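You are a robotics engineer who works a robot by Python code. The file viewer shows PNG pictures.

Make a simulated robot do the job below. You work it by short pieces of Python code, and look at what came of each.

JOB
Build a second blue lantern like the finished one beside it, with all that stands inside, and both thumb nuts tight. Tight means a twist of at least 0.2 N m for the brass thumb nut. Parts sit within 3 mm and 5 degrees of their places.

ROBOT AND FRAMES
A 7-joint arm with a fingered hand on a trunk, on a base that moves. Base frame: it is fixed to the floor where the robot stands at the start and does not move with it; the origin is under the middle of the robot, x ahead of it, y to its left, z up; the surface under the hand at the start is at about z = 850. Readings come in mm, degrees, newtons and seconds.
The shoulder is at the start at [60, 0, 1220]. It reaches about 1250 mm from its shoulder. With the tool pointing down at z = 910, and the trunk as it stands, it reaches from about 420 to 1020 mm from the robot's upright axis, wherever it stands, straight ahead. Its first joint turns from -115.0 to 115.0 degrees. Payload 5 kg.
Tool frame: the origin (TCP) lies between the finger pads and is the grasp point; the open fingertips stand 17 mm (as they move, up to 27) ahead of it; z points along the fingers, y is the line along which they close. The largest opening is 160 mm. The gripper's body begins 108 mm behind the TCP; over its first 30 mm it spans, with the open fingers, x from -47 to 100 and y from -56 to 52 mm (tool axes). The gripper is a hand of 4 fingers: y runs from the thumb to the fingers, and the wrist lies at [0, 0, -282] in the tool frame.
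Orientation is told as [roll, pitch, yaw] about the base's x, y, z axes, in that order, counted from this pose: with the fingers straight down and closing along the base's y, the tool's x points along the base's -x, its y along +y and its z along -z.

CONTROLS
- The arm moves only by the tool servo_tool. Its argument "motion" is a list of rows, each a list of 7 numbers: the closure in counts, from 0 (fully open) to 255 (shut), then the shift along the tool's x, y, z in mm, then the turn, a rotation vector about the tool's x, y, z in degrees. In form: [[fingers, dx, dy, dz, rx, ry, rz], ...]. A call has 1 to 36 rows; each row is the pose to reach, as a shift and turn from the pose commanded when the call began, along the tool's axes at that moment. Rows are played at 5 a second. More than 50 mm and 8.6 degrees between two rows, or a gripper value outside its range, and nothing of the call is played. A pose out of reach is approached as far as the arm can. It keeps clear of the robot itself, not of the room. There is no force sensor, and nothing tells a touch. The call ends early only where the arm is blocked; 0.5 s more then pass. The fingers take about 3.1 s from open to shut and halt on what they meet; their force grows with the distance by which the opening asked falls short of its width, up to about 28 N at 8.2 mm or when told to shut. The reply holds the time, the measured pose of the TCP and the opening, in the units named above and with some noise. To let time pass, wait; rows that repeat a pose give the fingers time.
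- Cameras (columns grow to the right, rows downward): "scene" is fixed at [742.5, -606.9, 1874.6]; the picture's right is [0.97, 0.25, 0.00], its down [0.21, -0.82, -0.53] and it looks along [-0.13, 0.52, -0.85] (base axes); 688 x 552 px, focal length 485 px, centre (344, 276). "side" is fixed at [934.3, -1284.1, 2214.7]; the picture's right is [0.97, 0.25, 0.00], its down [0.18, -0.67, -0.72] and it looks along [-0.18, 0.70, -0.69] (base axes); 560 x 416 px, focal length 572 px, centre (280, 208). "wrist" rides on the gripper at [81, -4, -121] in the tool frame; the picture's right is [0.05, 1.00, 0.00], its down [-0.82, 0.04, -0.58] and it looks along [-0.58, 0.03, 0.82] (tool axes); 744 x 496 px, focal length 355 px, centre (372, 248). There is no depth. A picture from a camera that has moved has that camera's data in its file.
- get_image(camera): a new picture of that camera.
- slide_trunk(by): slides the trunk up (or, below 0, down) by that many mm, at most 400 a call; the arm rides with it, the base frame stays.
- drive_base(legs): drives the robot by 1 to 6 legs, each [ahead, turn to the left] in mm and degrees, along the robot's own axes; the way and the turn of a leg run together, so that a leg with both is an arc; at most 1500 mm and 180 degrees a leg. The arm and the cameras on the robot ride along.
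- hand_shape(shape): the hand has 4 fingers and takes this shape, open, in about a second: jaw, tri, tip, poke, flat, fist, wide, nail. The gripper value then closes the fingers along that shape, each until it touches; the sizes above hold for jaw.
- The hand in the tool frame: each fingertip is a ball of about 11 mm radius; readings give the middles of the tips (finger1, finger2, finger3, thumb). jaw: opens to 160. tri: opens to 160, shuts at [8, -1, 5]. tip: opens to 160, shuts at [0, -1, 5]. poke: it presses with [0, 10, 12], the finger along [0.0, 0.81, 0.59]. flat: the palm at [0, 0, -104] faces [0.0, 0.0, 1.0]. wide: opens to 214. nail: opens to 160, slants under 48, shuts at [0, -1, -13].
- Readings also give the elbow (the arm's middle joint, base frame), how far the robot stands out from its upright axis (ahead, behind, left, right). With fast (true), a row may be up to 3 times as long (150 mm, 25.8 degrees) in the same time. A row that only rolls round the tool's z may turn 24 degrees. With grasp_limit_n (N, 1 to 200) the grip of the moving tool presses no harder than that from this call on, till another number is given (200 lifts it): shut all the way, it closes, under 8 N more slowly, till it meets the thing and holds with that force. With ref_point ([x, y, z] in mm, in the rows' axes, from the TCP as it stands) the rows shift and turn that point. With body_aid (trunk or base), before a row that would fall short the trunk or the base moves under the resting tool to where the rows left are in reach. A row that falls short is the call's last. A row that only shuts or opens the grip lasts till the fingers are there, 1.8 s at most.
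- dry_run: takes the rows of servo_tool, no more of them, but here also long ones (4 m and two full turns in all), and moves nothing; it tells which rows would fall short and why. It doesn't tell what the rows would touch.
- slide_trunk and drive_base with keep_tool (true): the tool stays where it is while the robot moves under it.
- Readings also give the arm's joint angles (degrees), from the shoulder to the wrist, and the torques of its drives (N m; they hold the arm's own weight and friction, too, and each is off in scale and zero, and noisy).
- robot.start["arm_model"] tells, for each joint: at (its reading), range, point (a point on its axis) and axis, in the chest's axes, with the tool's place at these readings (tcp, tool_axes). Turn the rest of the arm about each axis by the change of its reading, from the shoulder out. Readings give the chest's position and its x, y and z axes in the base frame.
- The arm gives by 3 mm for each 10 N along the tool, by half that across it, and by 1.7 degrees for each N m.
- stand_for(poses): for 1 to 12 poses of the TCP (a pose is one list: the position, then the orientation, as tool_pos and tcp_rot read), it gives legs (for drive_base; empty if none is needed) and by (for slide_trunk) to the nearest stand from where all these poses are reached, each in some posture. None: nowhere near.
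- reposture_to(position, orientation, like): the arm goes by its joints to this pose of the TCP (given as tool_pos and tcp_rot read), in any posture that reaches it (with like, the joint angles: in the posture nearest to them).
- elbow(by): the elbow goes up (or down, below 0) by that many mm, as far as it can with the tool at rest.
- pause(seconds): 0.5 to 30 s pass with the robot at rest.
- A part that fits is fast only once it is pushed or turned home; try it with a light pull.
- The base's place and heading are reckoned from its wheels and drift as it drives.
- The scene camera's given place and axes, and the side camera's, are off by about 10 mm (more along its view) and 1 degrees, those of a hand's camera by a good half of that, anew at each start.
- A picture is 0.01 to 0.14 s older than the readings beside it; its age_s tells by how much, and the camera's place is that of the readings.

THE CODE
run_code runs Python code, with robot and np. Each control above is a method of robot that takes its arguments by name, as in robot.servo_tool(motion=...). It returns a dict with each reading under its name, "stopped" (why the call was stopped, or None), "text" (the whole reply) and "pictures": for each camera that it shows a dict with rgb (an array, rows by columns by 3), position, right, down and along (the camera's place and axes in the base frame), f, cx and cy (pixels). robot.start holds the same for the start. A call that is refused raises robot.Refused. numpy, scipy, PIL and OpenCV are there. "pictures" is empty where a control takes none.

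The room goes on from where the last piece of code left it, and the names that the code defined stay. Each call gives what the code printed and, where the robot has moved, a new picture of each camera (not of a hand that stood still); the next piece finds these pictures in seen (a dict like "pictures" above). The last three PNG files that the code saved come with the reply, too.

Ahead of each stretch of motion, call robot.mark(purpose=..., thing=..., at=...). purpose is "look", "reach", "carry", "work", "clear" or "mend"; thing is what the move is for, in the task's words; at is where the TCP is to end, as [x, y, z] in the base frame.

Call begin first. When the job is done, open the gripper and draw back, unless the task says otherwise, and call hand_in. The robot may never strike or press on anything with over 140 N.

Request:
begin()

```text
The code runs in /workdir/runs/start0.
time: 0.0
tool_pos: [508.3, 386.7, 1229.0]
tcp_rot: [0.0, 0.0, 0.1]
opening: 160.1
shape: jaw
fingertips: [[30.3, 89.8, 7.2], [0.3, 90.4, 6.9], [-29.9, 90.1, 6.8], [-0.5, -91.7, 4.6]]
joint angles: [-17.5, 16.0, 27.8, 104.1, -8.4, 62.0, -41.7]
joint torques: [0.98, -33.28, -0.25, -18.17, -0.3, 0.37, -0.03]
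elbow: [219.9, 73.1, 1688.7]
trunk travel left (down, up): [-575.0, 415.0]
robot x, y, heading: [0.3, 4.5, 0.1]
stands out: [574.0, 310.0, 489.0, 350.0]
chest position: [-0.4, 0.5, 1220.1]
chest axes: [[1.0, 0.0, -0.0001], [0.0, 1.0, -0.0002], [0.0001, 0.0002, 1.0]]
at 0 s; pictures: scene, wrist, side
```

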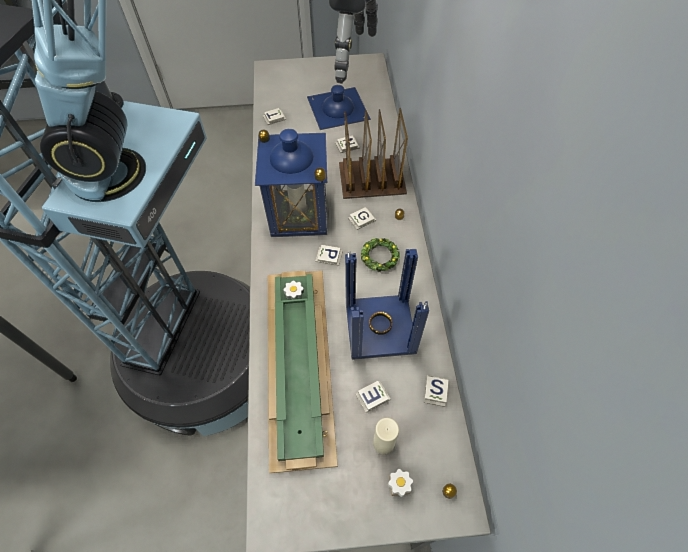

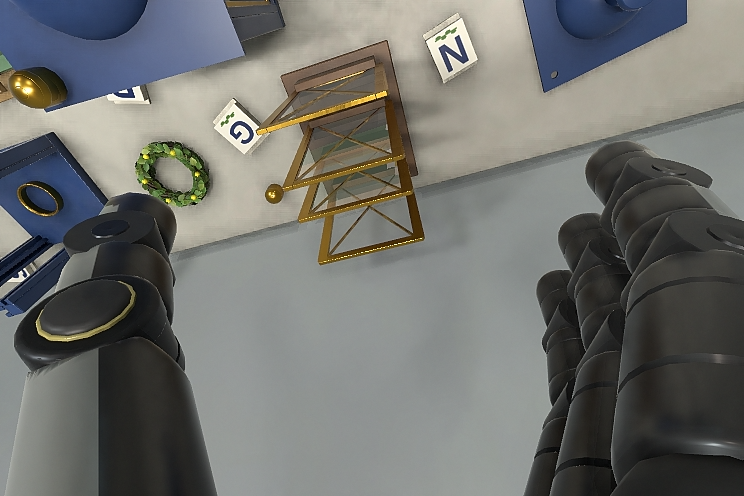

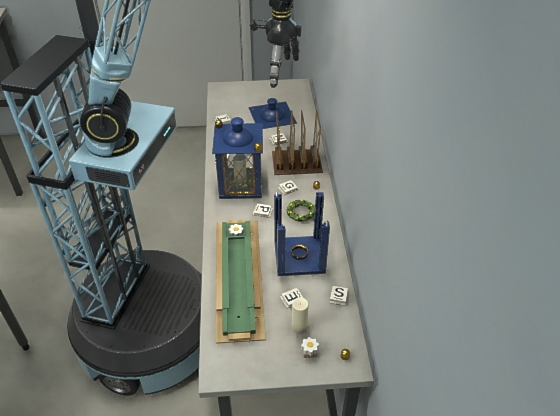

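```python
from PIL import Image
import cv2
print(robot.start.keys())
print({k:v for k,v in robot.start.items() if k not in('pictures','text')})
P0=robot.start['pictures']
for c,p in P0.items():
    print(c,{k:v for k,v in p.items() if k!='rgb'})
def crop(p,box,s,name):
    im=Image.fromarray(p['rgb'] if isinstance(p,dict) else p).crop(box)
    im=im.resize((im.width*s,im.height*s),Image.LANCZOS); im.save(name); return im
crop(P0['scene'],(240,70,440,290),5,'a.png')
crop(P0['scene'],(250,230,480,520),4,'b.png')
crop(P0['side'],(200,90,370,370),4,'c.png')
```

```text
dict_keys(['stopped', 'text', 'time', 'tool_pos', 'tcp_rot', 'opening', 'shape', 'fingertips', 'joint angles', 'joint torques', 'elbow', 'trunk travel left (down, up)', 'robot x, y, heading', 'stands out', 'chest position', 'chest axes', 'pictures', 'arm_model'])
{'stopped': None, 'time': 0.0, 'tool_pos': [508.3, 386.7, 1229.0], 'tcp_rot': [0.0, 0.0, 0.1], 'opening': 160.1, 'shape': 'jaw', 'fingertips': [[30.3, 89.8, 7.2], [0.3, 90.4, 6.9], [-29.9, 90.1, 6.8], [-0.5, -91.7, 4.6]], 'joint angles': [-17.5, 16.0, 27.8, 104.1, -8.4, 62.0, -41.7], 'joint torques': [0.98, -33.28, -0.25, -18.17, -0.3, 0.37, -0.03], 'elbow': [219.9, 73.1, 1688.7], 'trunk travel left (down, up)': [-575.0, 415.0], 'robot x, y, heading': [0.3, 4.5, 0.1], 'stands out': [574.0, 310.0, 489.0, 350.0], 'chest position': [-0.4, 0.5, 1220.1], 'chest axes': [[1.0, 0.0, -0.0001], [0.0, 1.0, -0.0002], [0.0001, 0.0002, 1.0]], 'arm_model': {'at': [-17.51, 15.97, 27.79, 104.09, -8.35, 61.96, -41.68], 'range': [[-112.0, 112.0], [-18.0, 155.0], [-147.0, 147.0], [2.0, 147.0], [-164.0, 164.0], [-115.0, 115.0], [-172.0, 172.0]], 'point': [[59.9, -0.2, -99.9], [59.9, -0.2, 0.1], [99.2, 12.1, 144.1], [219.8, 71.3, 469.5], [324.4, 179.3, 438.0], [508.3, 385.9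, 290.7], [508.3, 385.9, 220.7]], 'axis': [[0.0001, 0.0002, -1.0], [-0.3009, 0.9536, 0.0002], [0.2623, 0.0826, 0.9615], [-0.6937, 0.7088, 0.1283], [0.5868, 0.6594, -0.47], [-0.747, 0.6649, 0.0001], [-0.0001, 0.0001, -1.0]], 'slides': [False, False, False, False, False, False, False], 'tcp': [508.3, 386.0, 9.0], 'tool_axes': [[-1.0, -0.0001, 0.0001], [-0.0001, 1.0, 0.0001], [-0.0001, 0.0001, -1.0]]}}
scene {'position': array([ 742.5, -606.9, 1874.6]), 'right': array([0.9682, 0.2503, 0.    ]), 'down': array([ 0.2115, -0.8183, -0.5345]), 'along': array([-0.1338,  0.5175, -0.8452]), 'f': 485.4, 'cx': 344.0, 'cy': 276.0, 'age_s': 0.096}
wrist {'position': array([ 428.7,  383.1, 1349.6]), 'right': array([-0.0519,  0.9987,  0.0017]), 'down': array([0.8155, 0.0415, 0.5773]), 'along': array([ 0.5765,  0.0314, -0.8165]), 'f': 354.6, 'cx': 372.0, 'cy': 248.0, 'age_s': 0.079}
side {'position': array([  934.3, -1284.1,  2214.7]), 'right': array([0.967 , 0.2547, 0.    ]), 'down': array([ 0.1759, -0.6677, -0.7234]), 'along': array([-0.1843,  0.6995, -0.6905]), 'f': 571.5, 'cx': 280.0, 'cy': 208.0, 'age_s': 0.075}
at 0 s; pictures: a.png, b.png, c.png
```

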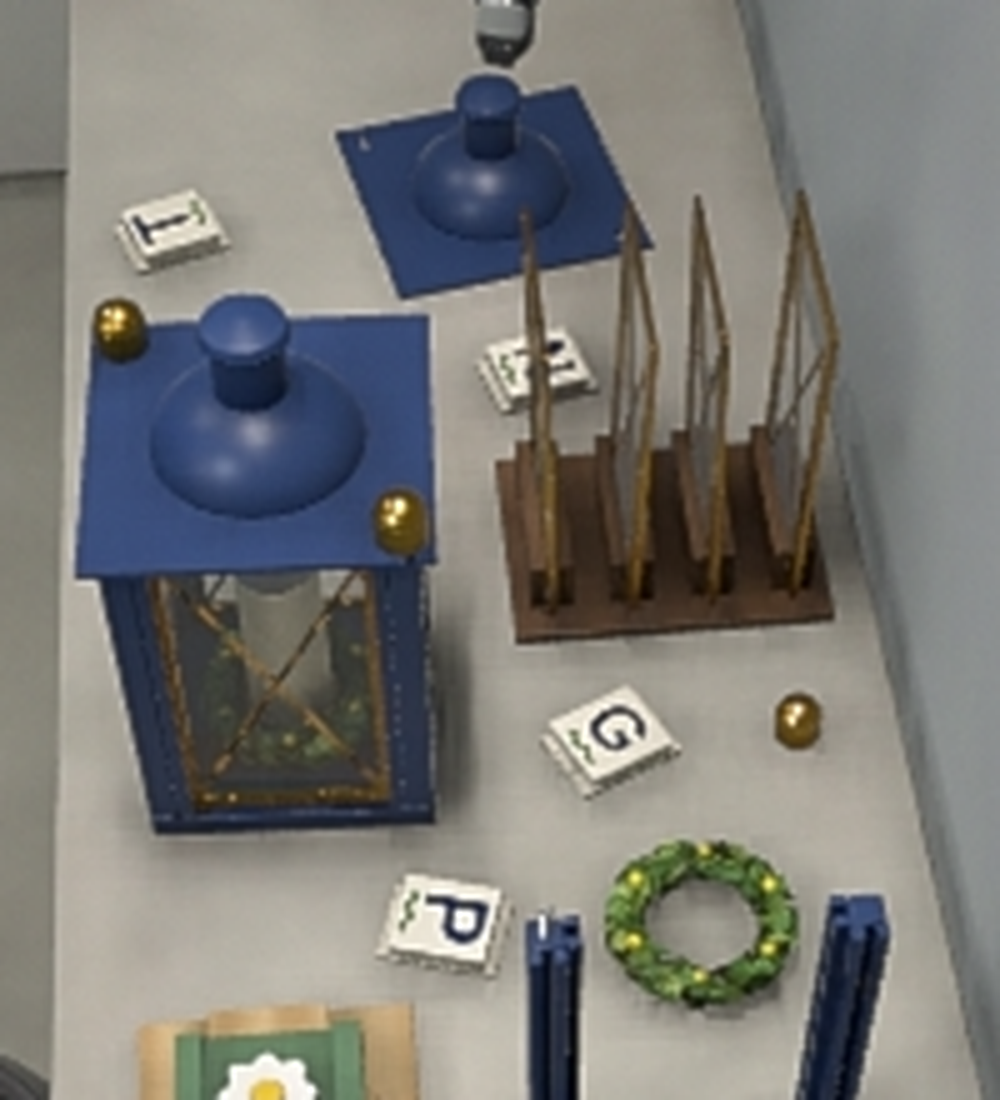

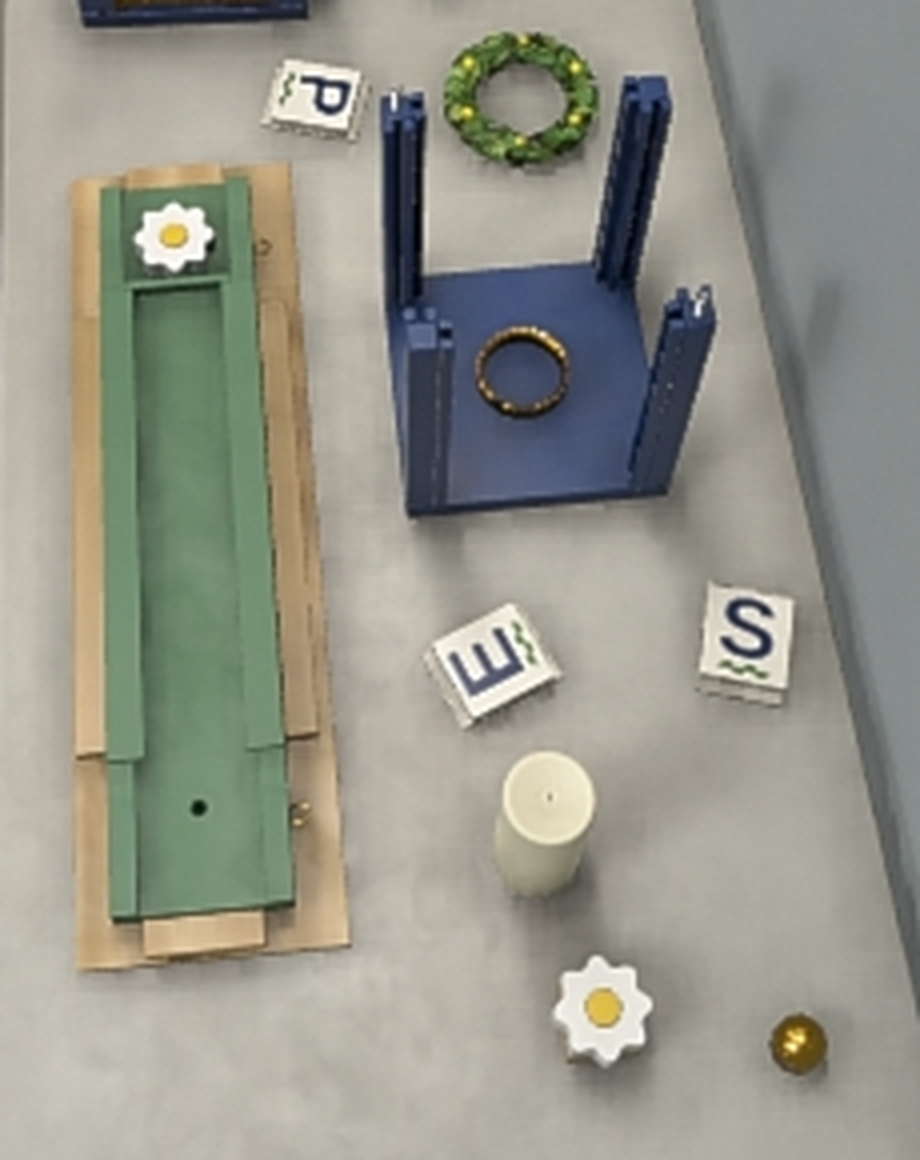

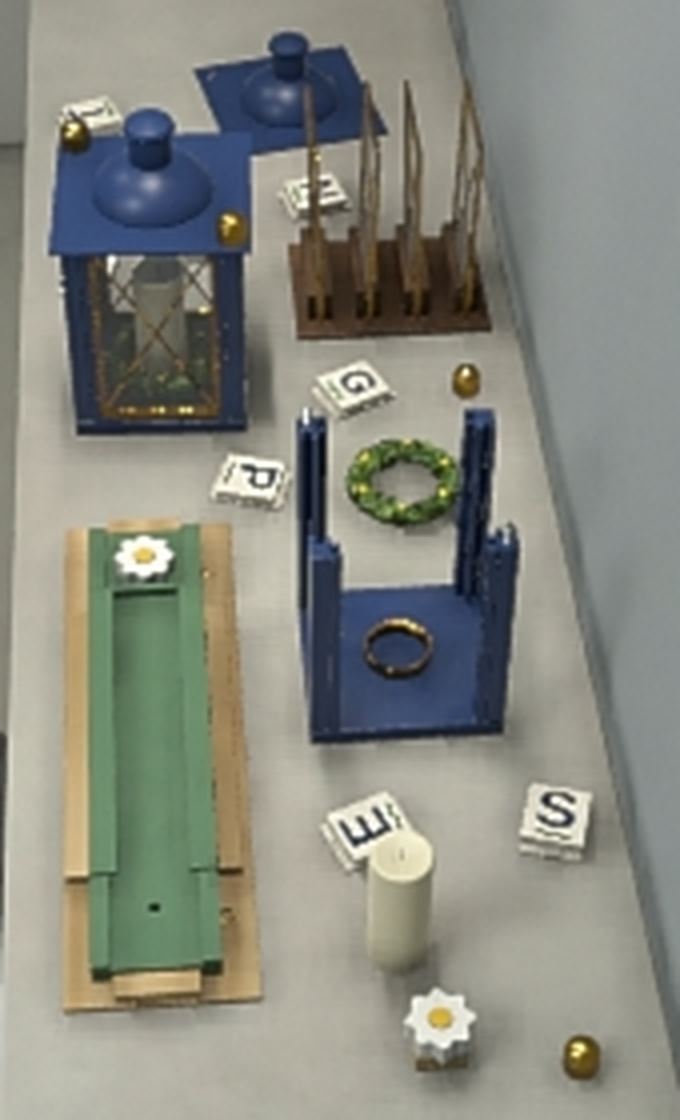

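```python
from scipy.spatial.transform import Rotation as Rot
from scipy.optimize import least_squares
from PIL import ImageDraw
np.set_printoptions(precision=2,suppress=True,linewidth=150)
def grab(cam,n=8):
    ims=[];ps=[]
    for i in range(n):
        r=robot.get_image(camera=cam); p=r['pictures'][cam]; ims.append(p['rgb'].astype(float)); ps.append(p)
    q=dict(ps[0]); 
    for k in('position','right','down','along'): q[k]=np.mean([p[k] for p in ps],0)
    q['rgb']=np.clip(np.mean(ims,0),0,255).astype(np.uint8); q['r']=r
    return q
def ray(p,u,v):
    d=p['along']+p['right']*(u-p['cx'])/p['f']+p['down']*(v-p['cy'])/p['f']; return d/np.linalg.norm(d)
def onz(p,u,v,z):
    d=ray(p,u,v); return p['position']+d*(z-p['position'][2])/d[2]
def proj(p,X):
    d=np.asarray(X,float)-p['position']; zz=d@p['along']
    return np.stack([p['cx']+p['f']*(d@p['right'])/zz,p['cy']+p['f']*(d@p['down'])/zz],-1)
def tri(*obs):
    A=np.zeros((3,3));b=np.zeros(3)
    for p,u,v in obs:
        d=ray(p,u,v);M=np.eye(3)-np.outer(d,d);A+=M;b+=M@p['position']
    X=np.linalg.solve(A,b); return X,[proj(p,X)-[u,v] for p,u,v in obs]
S0=grab('scene',12);D0=grab('side',12);W0=grab('wrist',12)
print(S0['r']['time'], S0['r'].keys())
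print(W0['r']['text'])
for n,(u,v) in dict(wreath=(380,254),nut1=(399.5,215),nut2=(449.5,492),candle=(385,445),roofA=(307.5,96.5),roofB=(355,87.5),roofC=(370,118.5),roofD=(320.5,129),bFL=(352,359),bFR=(417,353.5),tl=(254,61),tr=(385,54),tbr=(493,533),tbl=(247,550),rkFL=(343.5,198),rkFR=(406.5,193.5),rkBL=(339.5,162),fFL=(271,236.5),fFR=(327,234.5)).items():
    print(n,onz(S0,u,v,850))
crop(W0,(0,0,372,330),3,'a.png');crop(W0,(220,0,500,280),4,'b.png');crop(W0,(480,0,744,150),4,'c.png')
```

```text
Traceback (most recent call last):
  File "code2", line 27, in <module>
    print(S0['r']['time'], S0['r'].keys())
          ~~~~~~~^^^^^^^^
KeyError: 'time'
at 0 s; pictures: none, as the robot has not moved
```

```python
print(W0['r'].keys(),W0['r']['text'])
for n,(u,v) in dict(wreath=(380,254),nut1=(399.5,215),nut2=(449.5,492),candle=(385,445),roofA=(307.5,96.5),roofB=(355,87.5),roofC=(370,118.5),roofD=(320.5,129),bFL=(352,359),bFR=(417,353.5),tl=(254,61),tr=(385,54),tbr=(493,533),tbl=(247,550),rkFL=(343.5,198),rkFR=(406.5,193.5),rkBL=(339.5,162),fFL=(271,236.5),fFR=(327,234.5)).items():
    print(n,onz(S0,u,v,850))
print({k:v for k,v in W0.items() if k not in('rgb','r')})
crop(W0,(0,0,372,330),3,'a.png');crop(W0,(220,0,500,280),4,'b.png');crop(W0,(480,0,744,150),4,'c.png')
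```

```text
dict_keys(['stopped', 'text', 'taken', 'pictures']) taken
wreath [653.17 108.41 850.  ]
nut1 [677.08 247.72 850.  ]
nut2 [ 904.04 -410.35  850.  ]
candle [ 763.98 -354.81  850.  ]
roofA [291.84 660.96 850.  ]
roofB [430.78 744.41 850.  ]
roofC [512.85 607.83 850.  ]
roofD [375.55 522.46 850.  ]
bFL [ 653.15 -189.33  850.  ]
bFR [ 792.68 -139.5   850.  ]
tl [ 57.14 796.74 850.  ]
tr [488.8  950.09 850.  ]
tbr [ 992.6  -460.62  850.  ]
tbl [ 556.78 -601.93  850.  ]
rkFL [514.75 268.49 850.  ]
rkFR [681.27 328.67 850.  ]
rkBL [468.51 400.18 850.  ]
fFL [363.41  91.47 850.  ]
fFR [504.4  134.73 850.  ]
{'position': array([ 428.7,  383.1, 1349.6]), 'right': array([-0.05,  1.  ,  0.  ]), 'down': array([0.82, 0.04, 0.58]), 'along': array([ 0.58,  0.03, -0.82]), 'f': 354.6, 'cx': 372.0, 'cy': 248.0, 'age_s': 0.079}
at 0 s; pictures: a.png, b.png, c.png
```

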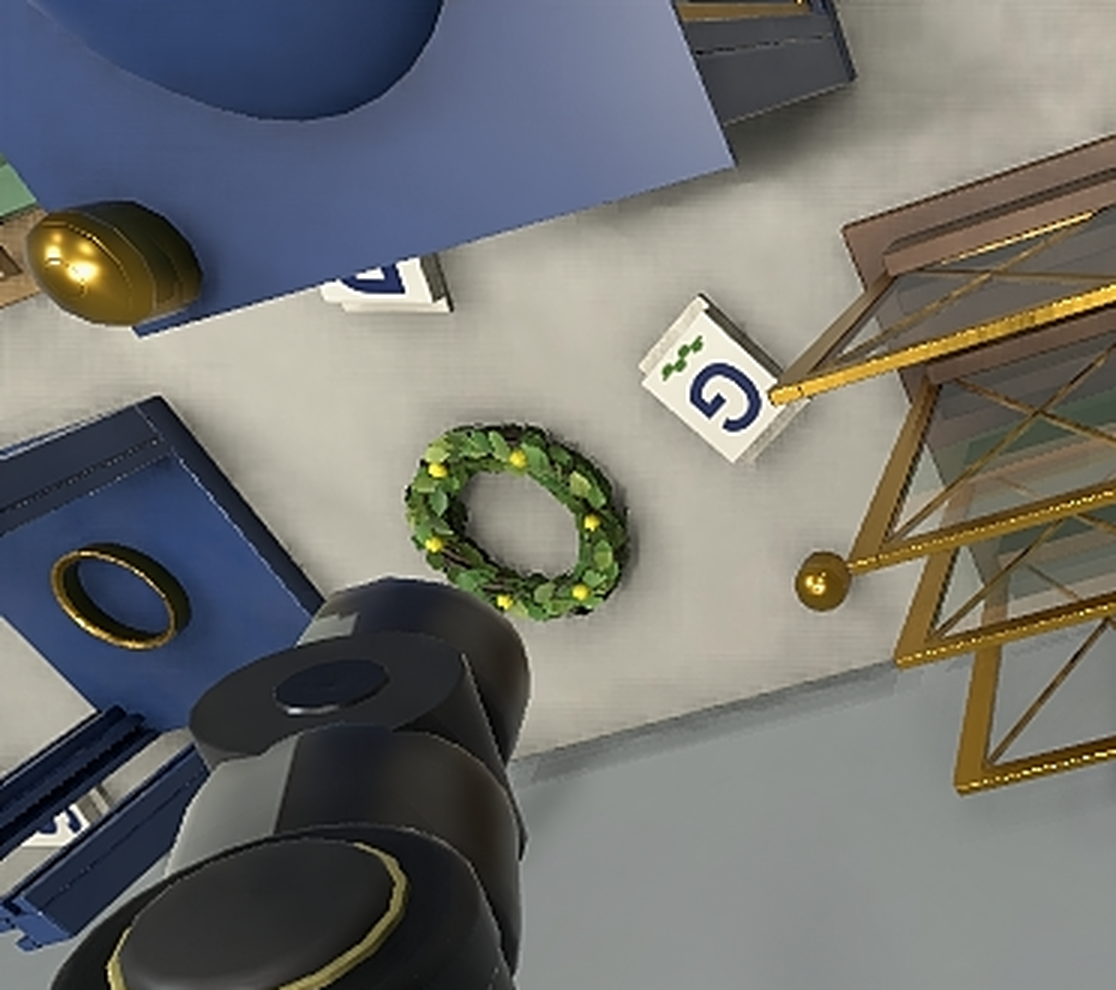

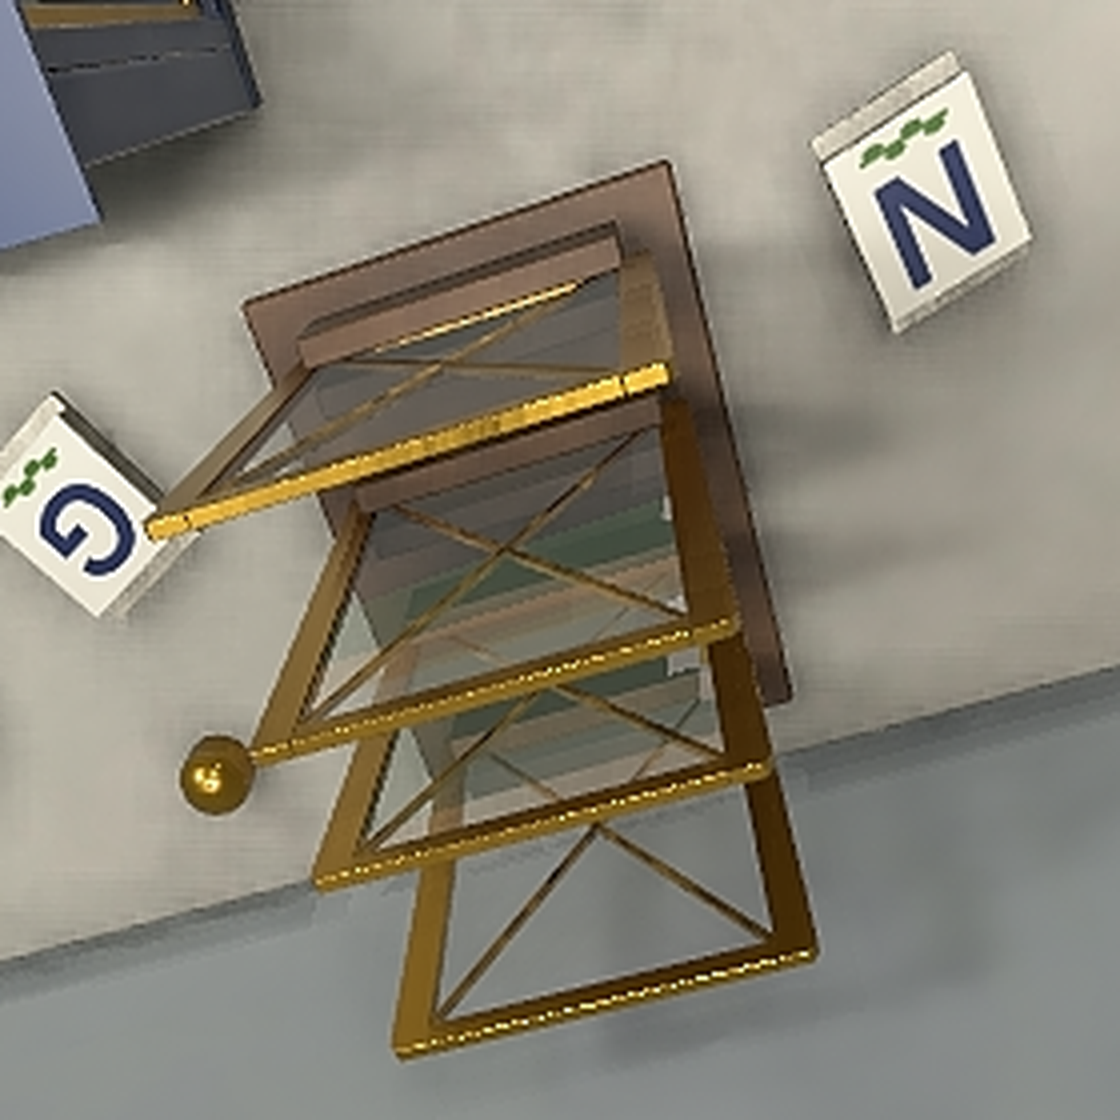

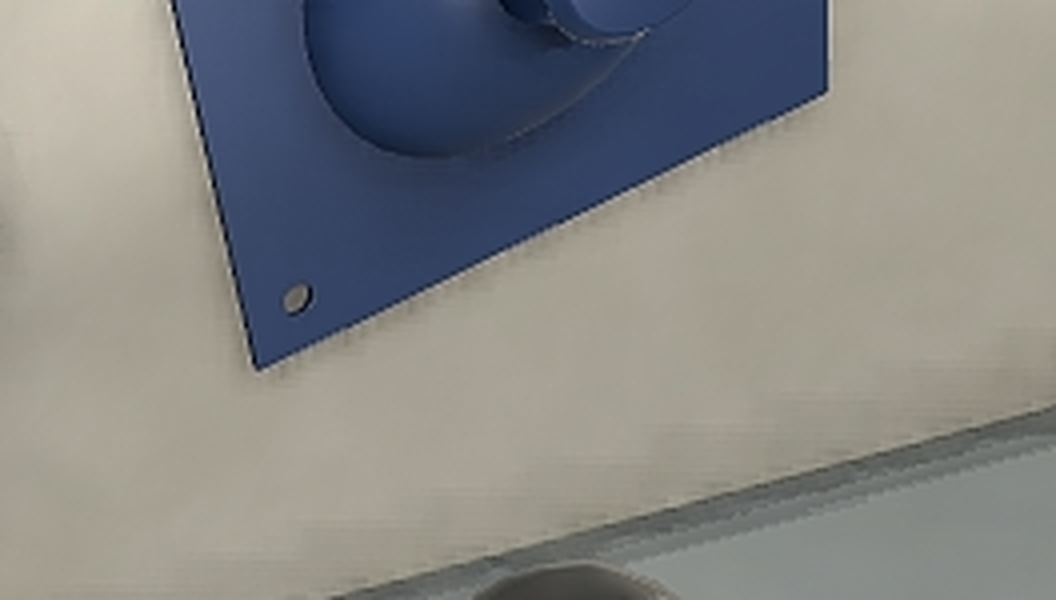

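```python
def zoom(p,box,s,name,pts=None,lines=None,gamma=1.0,step=10):
    a=p['rgb'] if isinstance(p,dict) else p
    if gamma!=1: a=(255*(a/255.)**gamma).astype(np.uint8)
    box=[int(round(b)) for b in box]
    im=Image.fromarray(a).crop(box); im=im.resize((im.width*s,im.height*s),Image.BICUBIC)
    d=ImageDraw.Draw(im)
    for u in range((box[0]//step+1)*step,box[2],step):
        x=(u-box[0])*s; d.line([x,0,x,8],fill=(255,0,0)); d.text((x+2,8),str(u),fill=(255,255,0))
    for v in range((box[1]//step+1)*step,box[3],step):
        y=(v-box[1])*s; d.line([0,y,8,y],fill=(255,0,0)); d.text((10,y-5),str(v),fill=(255,255,0))
    if pts is not None:
        for q in np.reshape(pts,(-1,2)):
            x,y=(q[0]-box[0])*s,(q[1]-box[1])*s; d.line([x-4,y,x+4,y],fill=(255,0,0)); d.line([x,y-4,x,y+4],fill=(255,0,0))
    if lines is not None:
        for L in lines:
            d.line([((q[0]-box[0])*s,(q[1]-box[1])*s) for q in L],fill=(255,60,60),width=1)
    if name: im.save(name)
    return im
zoom(S0,(335,230,445,370),8,'a.png',gamma=.7)
zoom(D0,(265,180,345,285),10,'b.png',gamma=.7)
zoom(S0,(245,115,345,245),8,'c.png',gamma=.7)
```

```text
at 0 s; pictures: a.png, b.png, c.png
```

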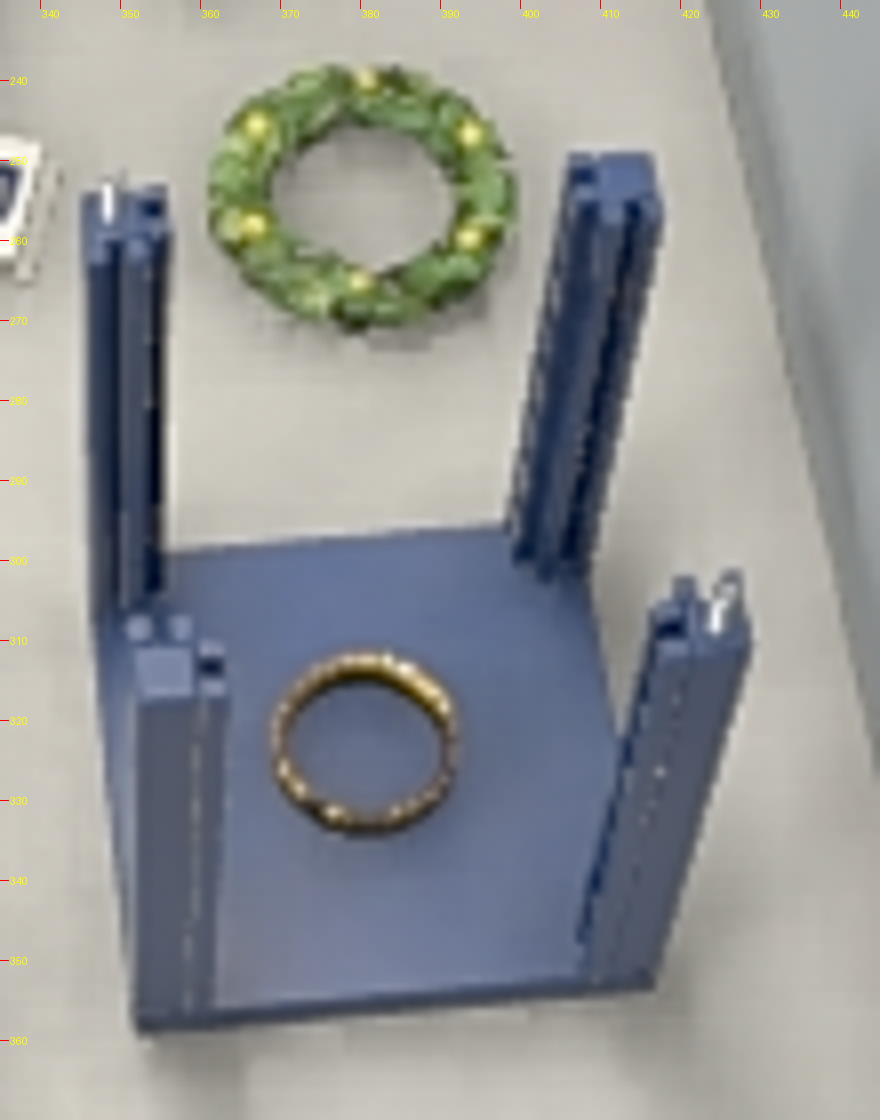

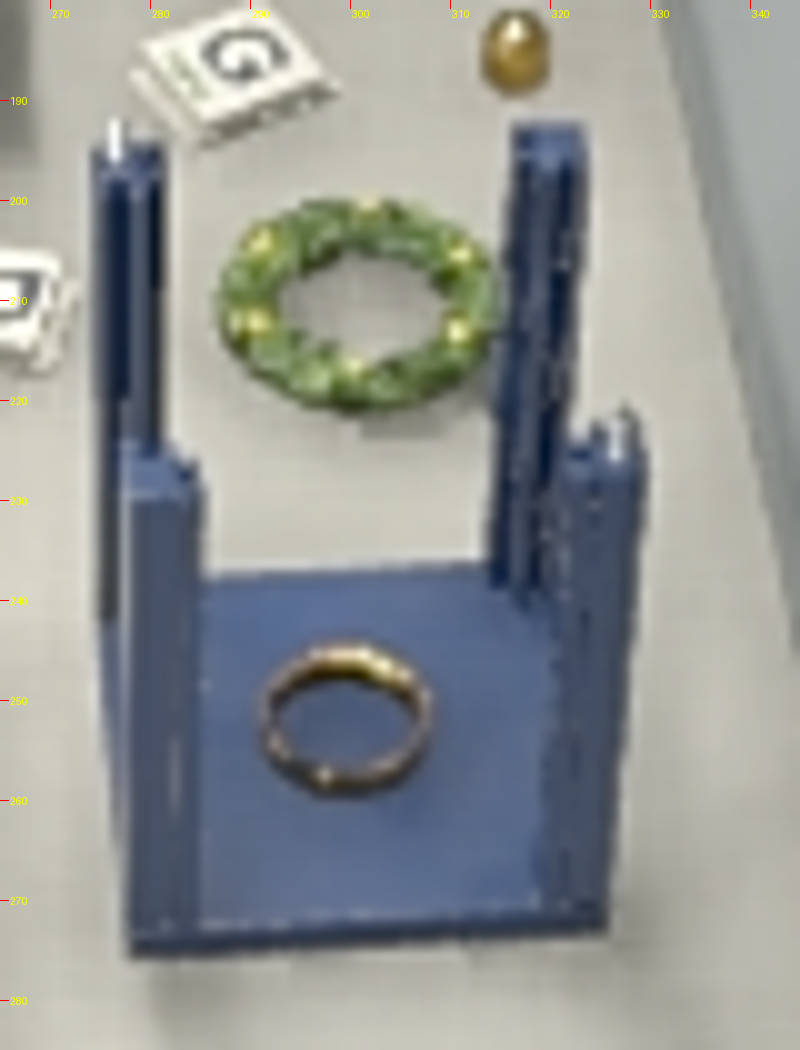

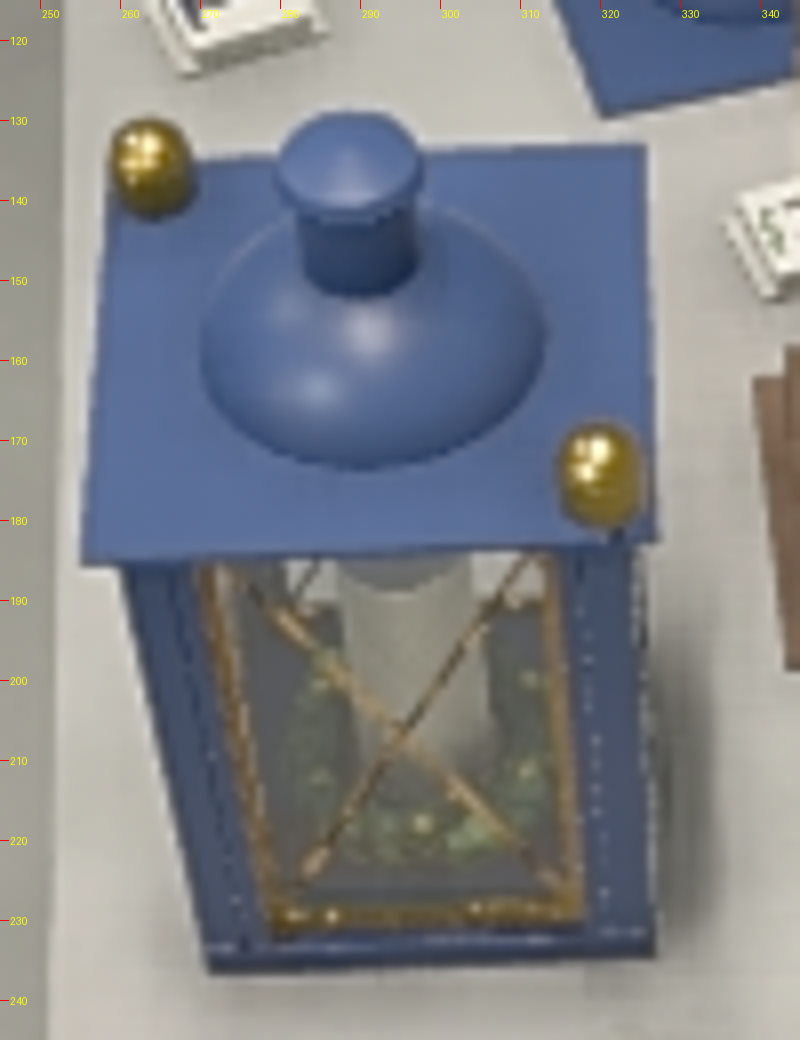

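```python
zoom(S0,(295,70,420,230),7,'a.png',gamma=.8)
zoom(D0,(205,85,335,205),8,'b.png',gamma=.8)
a=zoom(D0,(235,0,325,100),7,None,gamma=.6);b=zoom(S0,(310,0,400,100),7,None,gamma=.6)
im=Image.new('RGB',(a.width+b.width,a.height));im.paste(a,(0,0));im.paste(b,(a.width,0));im.save('c.png')
```

```text
at 0 s; pictures: a.png, b.png, c.png
```

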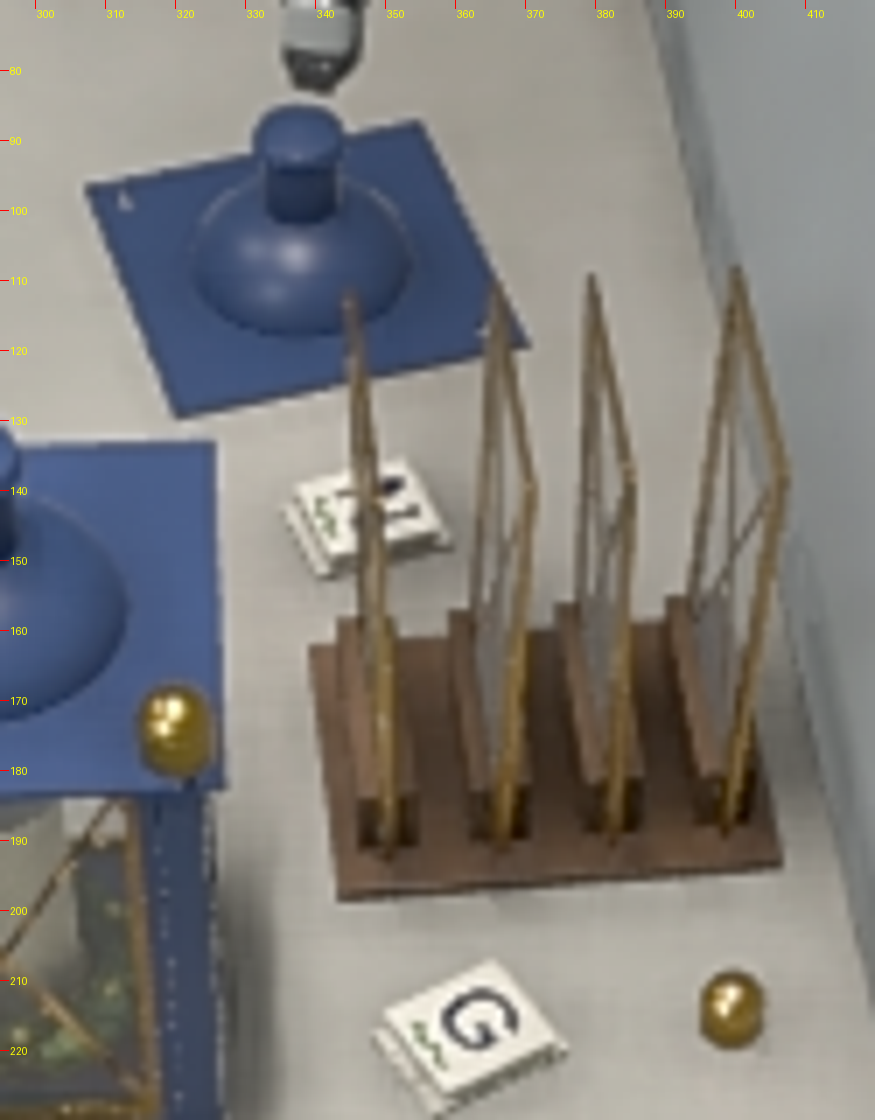

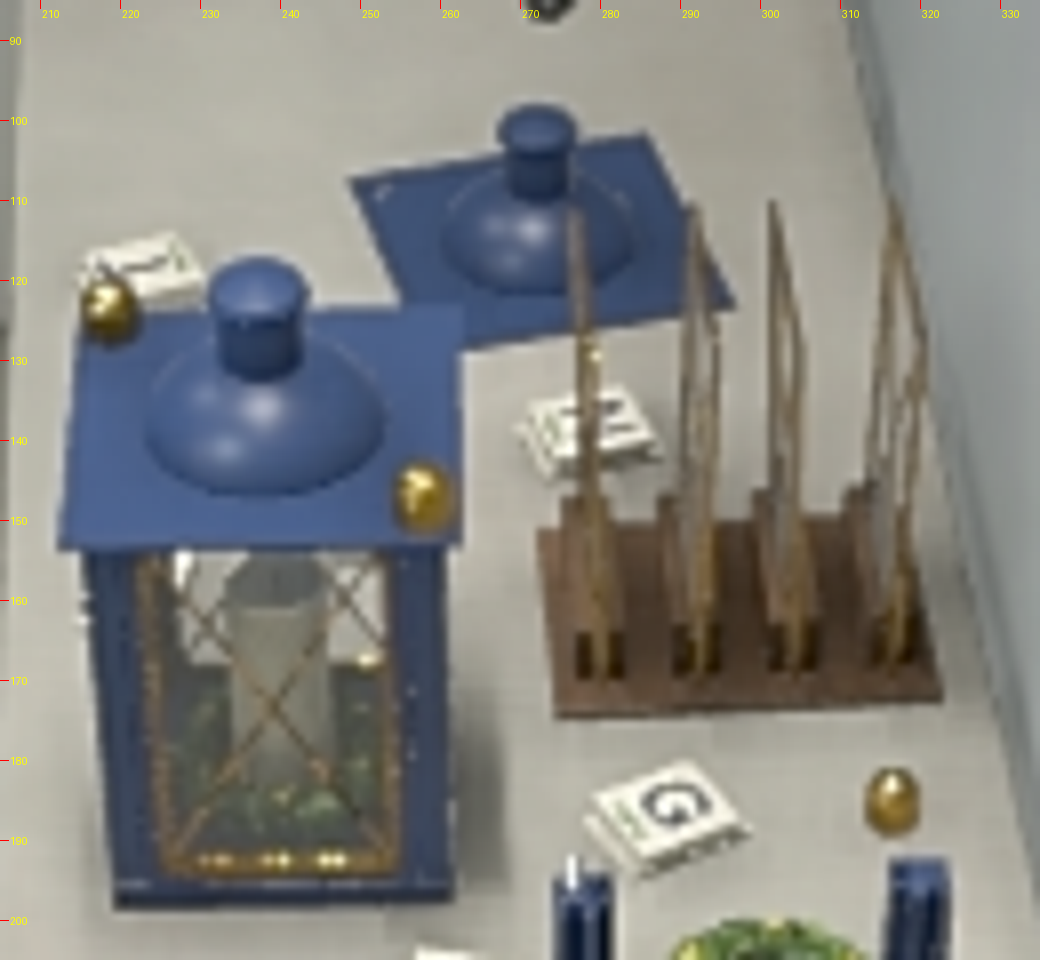

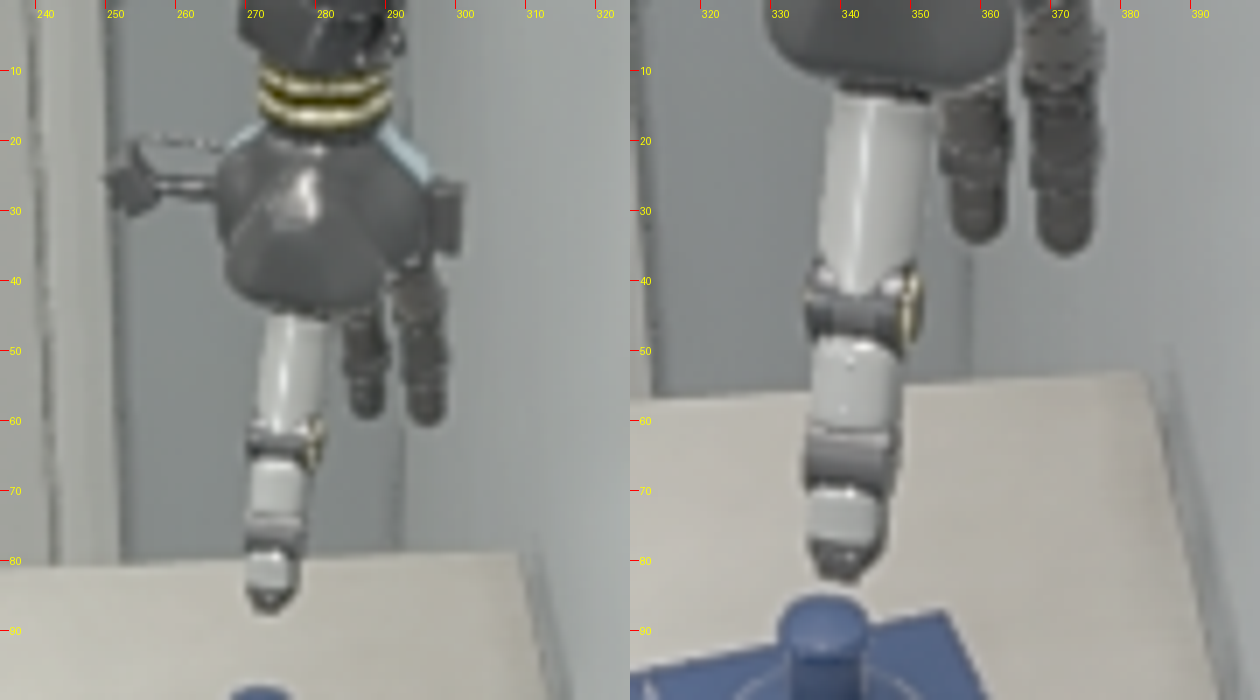

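```python
PIC={'S':S0,'D':D0,'W0':W0}
OBS=[]
def add(pk,box,s,sig=0.5,**pts):
    for n,(x,y) in pts.items():
        OBS[:]=[o for o in OBS if not(o[0]==pk and o[1]==n)]
        OBS.append((pk,n,box[0]+x/s,box[1]+y/s,sig))
add('S',(335,230),8,b3=(258,124),b2=(366,82),b1=(470,132),b6=(468,236),b5=(361,281),b4=(254,224),bFL=(137,1036),bFR=(656,992),tFL=(138,700),tFR=(752,645),tBL=(83,192),tBR=(652,153),ring=(365,738))
add('D',(265,180),10,b3=(262,243),b2=(366,209),b1=(461,254),b6=(457,330),b5=(352,365),b4=(256,323),bFL=(129,958),bFR=(608,935),tFL=(128,497),tFR=(648,478),tBL=(92,147),tBR=(583,121),ring=(346,714))
add('W0',(0,0),3,b4=(437,470),b3=(517,459),b2=(591,522),b1=(581,593),b6=(504,602),b5=(434,544),ring=(113,596),mFR=(137,336))
add('S',(295,70),7,rA=(87,185),rB=(420,121),rC=(531,347),rD=(178,417),kFL=(339,888),kBL=(309,647),nut1=(732,1009),p1f=(349,290),p1n=(378,488),p2f=(495,284),p2n=(532,485),p3f=(591,274),p3n=(630,472),p4f=(736,266),p4n=(784,468),mBR=(215,441),mFR=(227,788),knob=(298,135))
add('D',(205,85),8,rA=(349,178),rB=(646,133),rC=(737,306),kFL=(556,706),kBL=(538,530),nut1=(892,802),p1f=(573,208),p1n=(594,352),p2f=(692,204),p2n=(716,342),p3f=(773,201),p3n=(800,340),p4f=(893,197),p4n=(924,335),mBR=(463,305),mFR=(462,543),mFL=(59,547),knob=(537,127))
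add('S',(245,115),8,mFL=(81,563))
add('W0',(220,0),4,p1n=(150,528),p1f=(667,374),p2n=(250,757),p2f=(738,626),p3n=(315,883),p3f=(770,767),p4n=(395,1053),p4f=(817,953),kBL=(667,162),kFL=(246,303),nut1=(217,776),mBR=(102,220))
add('W0',(480,0),4,rC=(258,371),rB=(828,91))
add('S',(250,230),4,sig=.7,ctop=(549,797),nut2=(799,1043),fl=(603,1007),fl2=(174,236),hole=(199,807))
add('D',(200,90),4,sig=.7,ctop=(402,856),nut2=(581,1056),fl=(441,1017),fl2=(144,555),hole=(154,907))
def adj(p,e):
    M=np.array([p['right'],p['down'],p['along']]).T
    U_,_,Vt=np.linalg.svd(M);M=U_@Vt
    q=dict(p);q['position']=p['position']+M@e[:3]
    M2=M@Rot.from_rotvec(np.radians(e[3:6])).as_matrix()
    q['right'],q['down'],q['along']=M2.T; return q
CAL={'S':np.zeros(6),'D':np.zeros(6),'W':np.zeros(6)}
PTS={};PE={}
ZP={'bFL':850,'bFR':850}
def cam(pk):
    p=adj(PIC[pk],CAL[pk[0]])
    return adj(p,PE[pk]) if pk in PE else p
def BA(verbose=True):
    names=sorted({o[1] for o in OBS if sum(1 for q in OBS if q[1]==o[1])>1})
    ob=[o for o in OBS if o[1] in names]
    wk=sorted({o[0] for o in ob if o[0][0]=='W'})
    X0=[tri(*[(cam(o[0]),o[2],o[3]) for o in ob if o[1]==n])[0] for n in names]
    x0=np.r_[CAL['S'],CAL['D'],CAL['W'],np.zeros(6*len(wk)),np.ravel(X0)]
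    n0=18+6*len(wk)
    grp={k:[o for o in ob if o[0]==k] for k in {o[0] for o in ob}}
    gi={k:([names.index(o[1]) for o in g],np.array([o[2:4] for o in g]),np.array([o[4] for o in g])) for k,g in grp.items()}
    def f(x):
        c={'S':x[:6],'D':x[6:12],'W':x[12:18]};X=x[n0:].reshape(-1,3);r=[]
        for k,(ii,uv,sg) in gi.items():
            p=adj(PIC[k],c[k[0]])
            if k in wk: j=wk.index(k);p=adj(p,x[18+6*j:24+6*j])
            r.append(((proj(p,X[ii])-uv)/sg[:,None]).ravel())
        r.append(x[:6]/[8,8,14,.8,.8,.8]);r.append(x[6:12]/[8,8,14,.8,.8,.8]);r.append(x[12:18]/[4,4,7,.5,.5,.5])
        r.append((x[18:n0].reshape(-1,6)/[.4,.4,.4,.08,.08,.08]).ravel())
        r.append([(X[names.index(n),2]-z)/3 for n,z in ZP.items() if n in names])
        r.append(EXTRA(dict(zip(names,X)),c))
        return np.concatenate(r)
    s=least_squares(f,x0,loss='soft_l1',f_scale=2,x_scale='jac');x=s.x
    CAL.update(S=x[:6],D=x[6:12],W=x[12:18]);PTS.update(zip(names,x[n0:].reshape(-1,3)))
    for j,k in enumerate(wk):PE[k]=x[18+6*j:24+6*j]
    sd=np.sqrt(np.diag(np.linalg.pinv(s.jac.T@s.jac)))
    if verbose:
        print(CAL,'sdW',sd[12:18],'cost',s.cost,len(s.fun)-len(x))
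        for o in ob:
            e=proj(cam(o[0]),PTS[o[1]])-o[2:4]
            if np.linalg.norm(e)>2.5*o[4]:print('  res',o[:2],e)
    return dict(zip(names,sd[n0:].reshape(-1,3)))
def EXTRA(X,c):
    r=[(X['t'+a][2]-X['tFL'][2])/.3 for a in('FR','BL','BR')]+[(X[a][2]-X['rA'][2])/.3 for a in('rB','rC')]+[(X['bFL'][2]-X['bFR'][2])/.3,(X['rA'][2]-X['bFL'][2]-2)/1]
    r+=list((X['tFL']-X['bFL'])[:2]/1)+list((X['tFR']-X['bFR'])[:2]/1)
    return r
sd=BA()
th=np.radians(19.6);Tb=np.array([[np.cos(th),np.sin(th),0],[-np.sin(th),np.cos(th),0],[0,0,1]])
for n,X in PTS.items():print(n,X,Tb@X,sd[n])
```

```text
{'S': array([ 0.47, -0.49, -6.44,  0.27, -0.15,  0.72]), 'D': array([ 2.23,  1.44,  2.69,  0.24,  0.2 , -0.15]), 'W': array([ 0.12, -0.97,  0.41,  0.3 ,  0.05,  0.15])} sdW [3.85 3.61 4.56 0.3  0.36 0.27] cost 14.05875061232544 93
b1 [682.34 131.35 870.69] [ 686.86 -105.15  870.69] [5.   5.1  2.98]
b2 [645.02 144.38 869.39] [656.08 -80.36 869.39] [4.99 5.04 2.94]
b3 [614.79 118.22 870.66] [618.82 -94.86 870.66] [4.96 5.03 2.95]
b4 [622.03  79.73 870.43] [ 612.73 -133.55  870.43] [4.95 5.09 2.99]
b5 [659.3   66.92 870.87] [ 643.54 -158.12  870.87] [4.97 5.14 3.01]
b6 [689.18  91.97 871.01] [ 680.09 -144.55  871.01] [4.99 5.15 3.  ]
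bFL [ 647.61 -186.58  850.16] [ 547.49 -393.01  850.16] [4.97 5.09 2.05]
bFR [ 788.17 -138.4   850.16] [ 696.08 -394.77  850.16] [5.   5.19 2.05]
ctop [ 754.6  -351.33  957.29] [ 593.02 -584.1   957.29] [5.17 6.1  6.45]
fl [ 799.98 -422.41  886.  ] [ 611.93 -666.28  886.  ] [5.51 6.23 6.46]
fl2 [474.25 -61.9  890.13] [ 426.01 -217.4   890.13] [ 5.91  8.41 10.32]
hole [ 582.01 -374.52  868.77] [ 422.65 -548.06  868.77] [5.53 6.24 7.23]
kBL [467.01 404.97 855.73] [575.79 224.84 855.73] [5.33 5.1  3.13]
kFL [511.73 275.46 858.69] [574.48  87.84 858.69] [5.11 4.92 3.  ]
knob [401.2  648.82 919.77] [595.6  476.64 919.77] [10.97 34.44 24.88]
mBR [ 464.99  294.99 1059.39] [ 537.    121.92 1059.39] [4.67 4.26 3.04]
mFL [ 355.82   83.51 1064.75] [ 363.22  -40.69 1064.75] [6.55 9.84 9.49]
mFR [ 512.17  134.   1060.49] [ 527.44  -45.58 1060.49] [4.48 4.45 2.87]
nut1 [676.01 249.2  860.45] [720.44   7.99 860.45] [5.09 5.08 2.95]
nut2 [ 896.33 -410.91  860.01] [ 706.55 -687.78  860.01] [5.7  6.36 6.57]
p1f [ 488.18  399.14 1047.12] [ 593.79  212.25 1047.12] [4.83 4.4  3.1 ]
p1n [ 523.37  293.28 1049.43] [ 591.43  100.72 1049.43] [4.66 4.31 3.  ]
p2f [ 539.72  418.73 1045.1 ] [ 648.91  213.42 1045.1 ] [4.85 4.48 3.1 ]
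p2n [ 575.08  309.24 1049.48] [ 645.49   98.42 1049.48] [4.69 4.34 2.93]
p3f [ 573.15  429.7  1046.12] [ 684.09  212.54 1046.12] [4.87 4.53 3.04]
p3n [ 608.09  322.02 1049.74] [ 680.88   99.38 1049.74] [4.72 4.38 2.92]
p4f [ 624.88  447.83 1045.5 ] [ 738.9   212.26 1045.5 ] [4.93 4.62 3.04]
p4n [ 660.5   339.42 1048.37] [ 736.09   98.19 1048.37] [4.78 4.46 2.92]
rA [289.55 678.12 852.07] [500.25 541.7  852.07] [6.47 7.37 2.27]
rB [431.24 759.8  852.08] [661.13 571.11 852.08] [6.18 7.71 2.29]
rC [516.15 616.05 852.06] [692.9  407.21 852.06] [5.63 6.32 2.29]
ring [692.34 -93.95 877.79] [ 620.71 -320.75  877.79] [5.   5.46 3.36]
tBL [ 598.65  -45.81 1053.98] [ 548.59 -243.97 1053.98] [4.65 5.17 2.83]
tBR [ 740.09    1.93 1053.99] [ 697.86 -246.45 1053.99] [4.62 5.36 2.83]
tFL [ 647.32 -186.68 1053.98] [ 547.19 -393.01 1053.98] [4.77 5.09 2.82]
tFR [ 787.81 -138.24 1053.96] [ 695.79 -394.5  1053.96] [4.8  5.21 2.82]
at 0 s; pictures: none, as the robot has not moved
```

```python
zoom(D0,(300,330,420,416),8,'a.png',gamma=.7)
zoom(S0,(370,400,530,552),6,'b.png',gamma=.8)
zoom(D0,(180,0,380,120),5,'c.png',gamma=1)
```

```text
at 0 s; pictures: a.png, b.png, c.png
```

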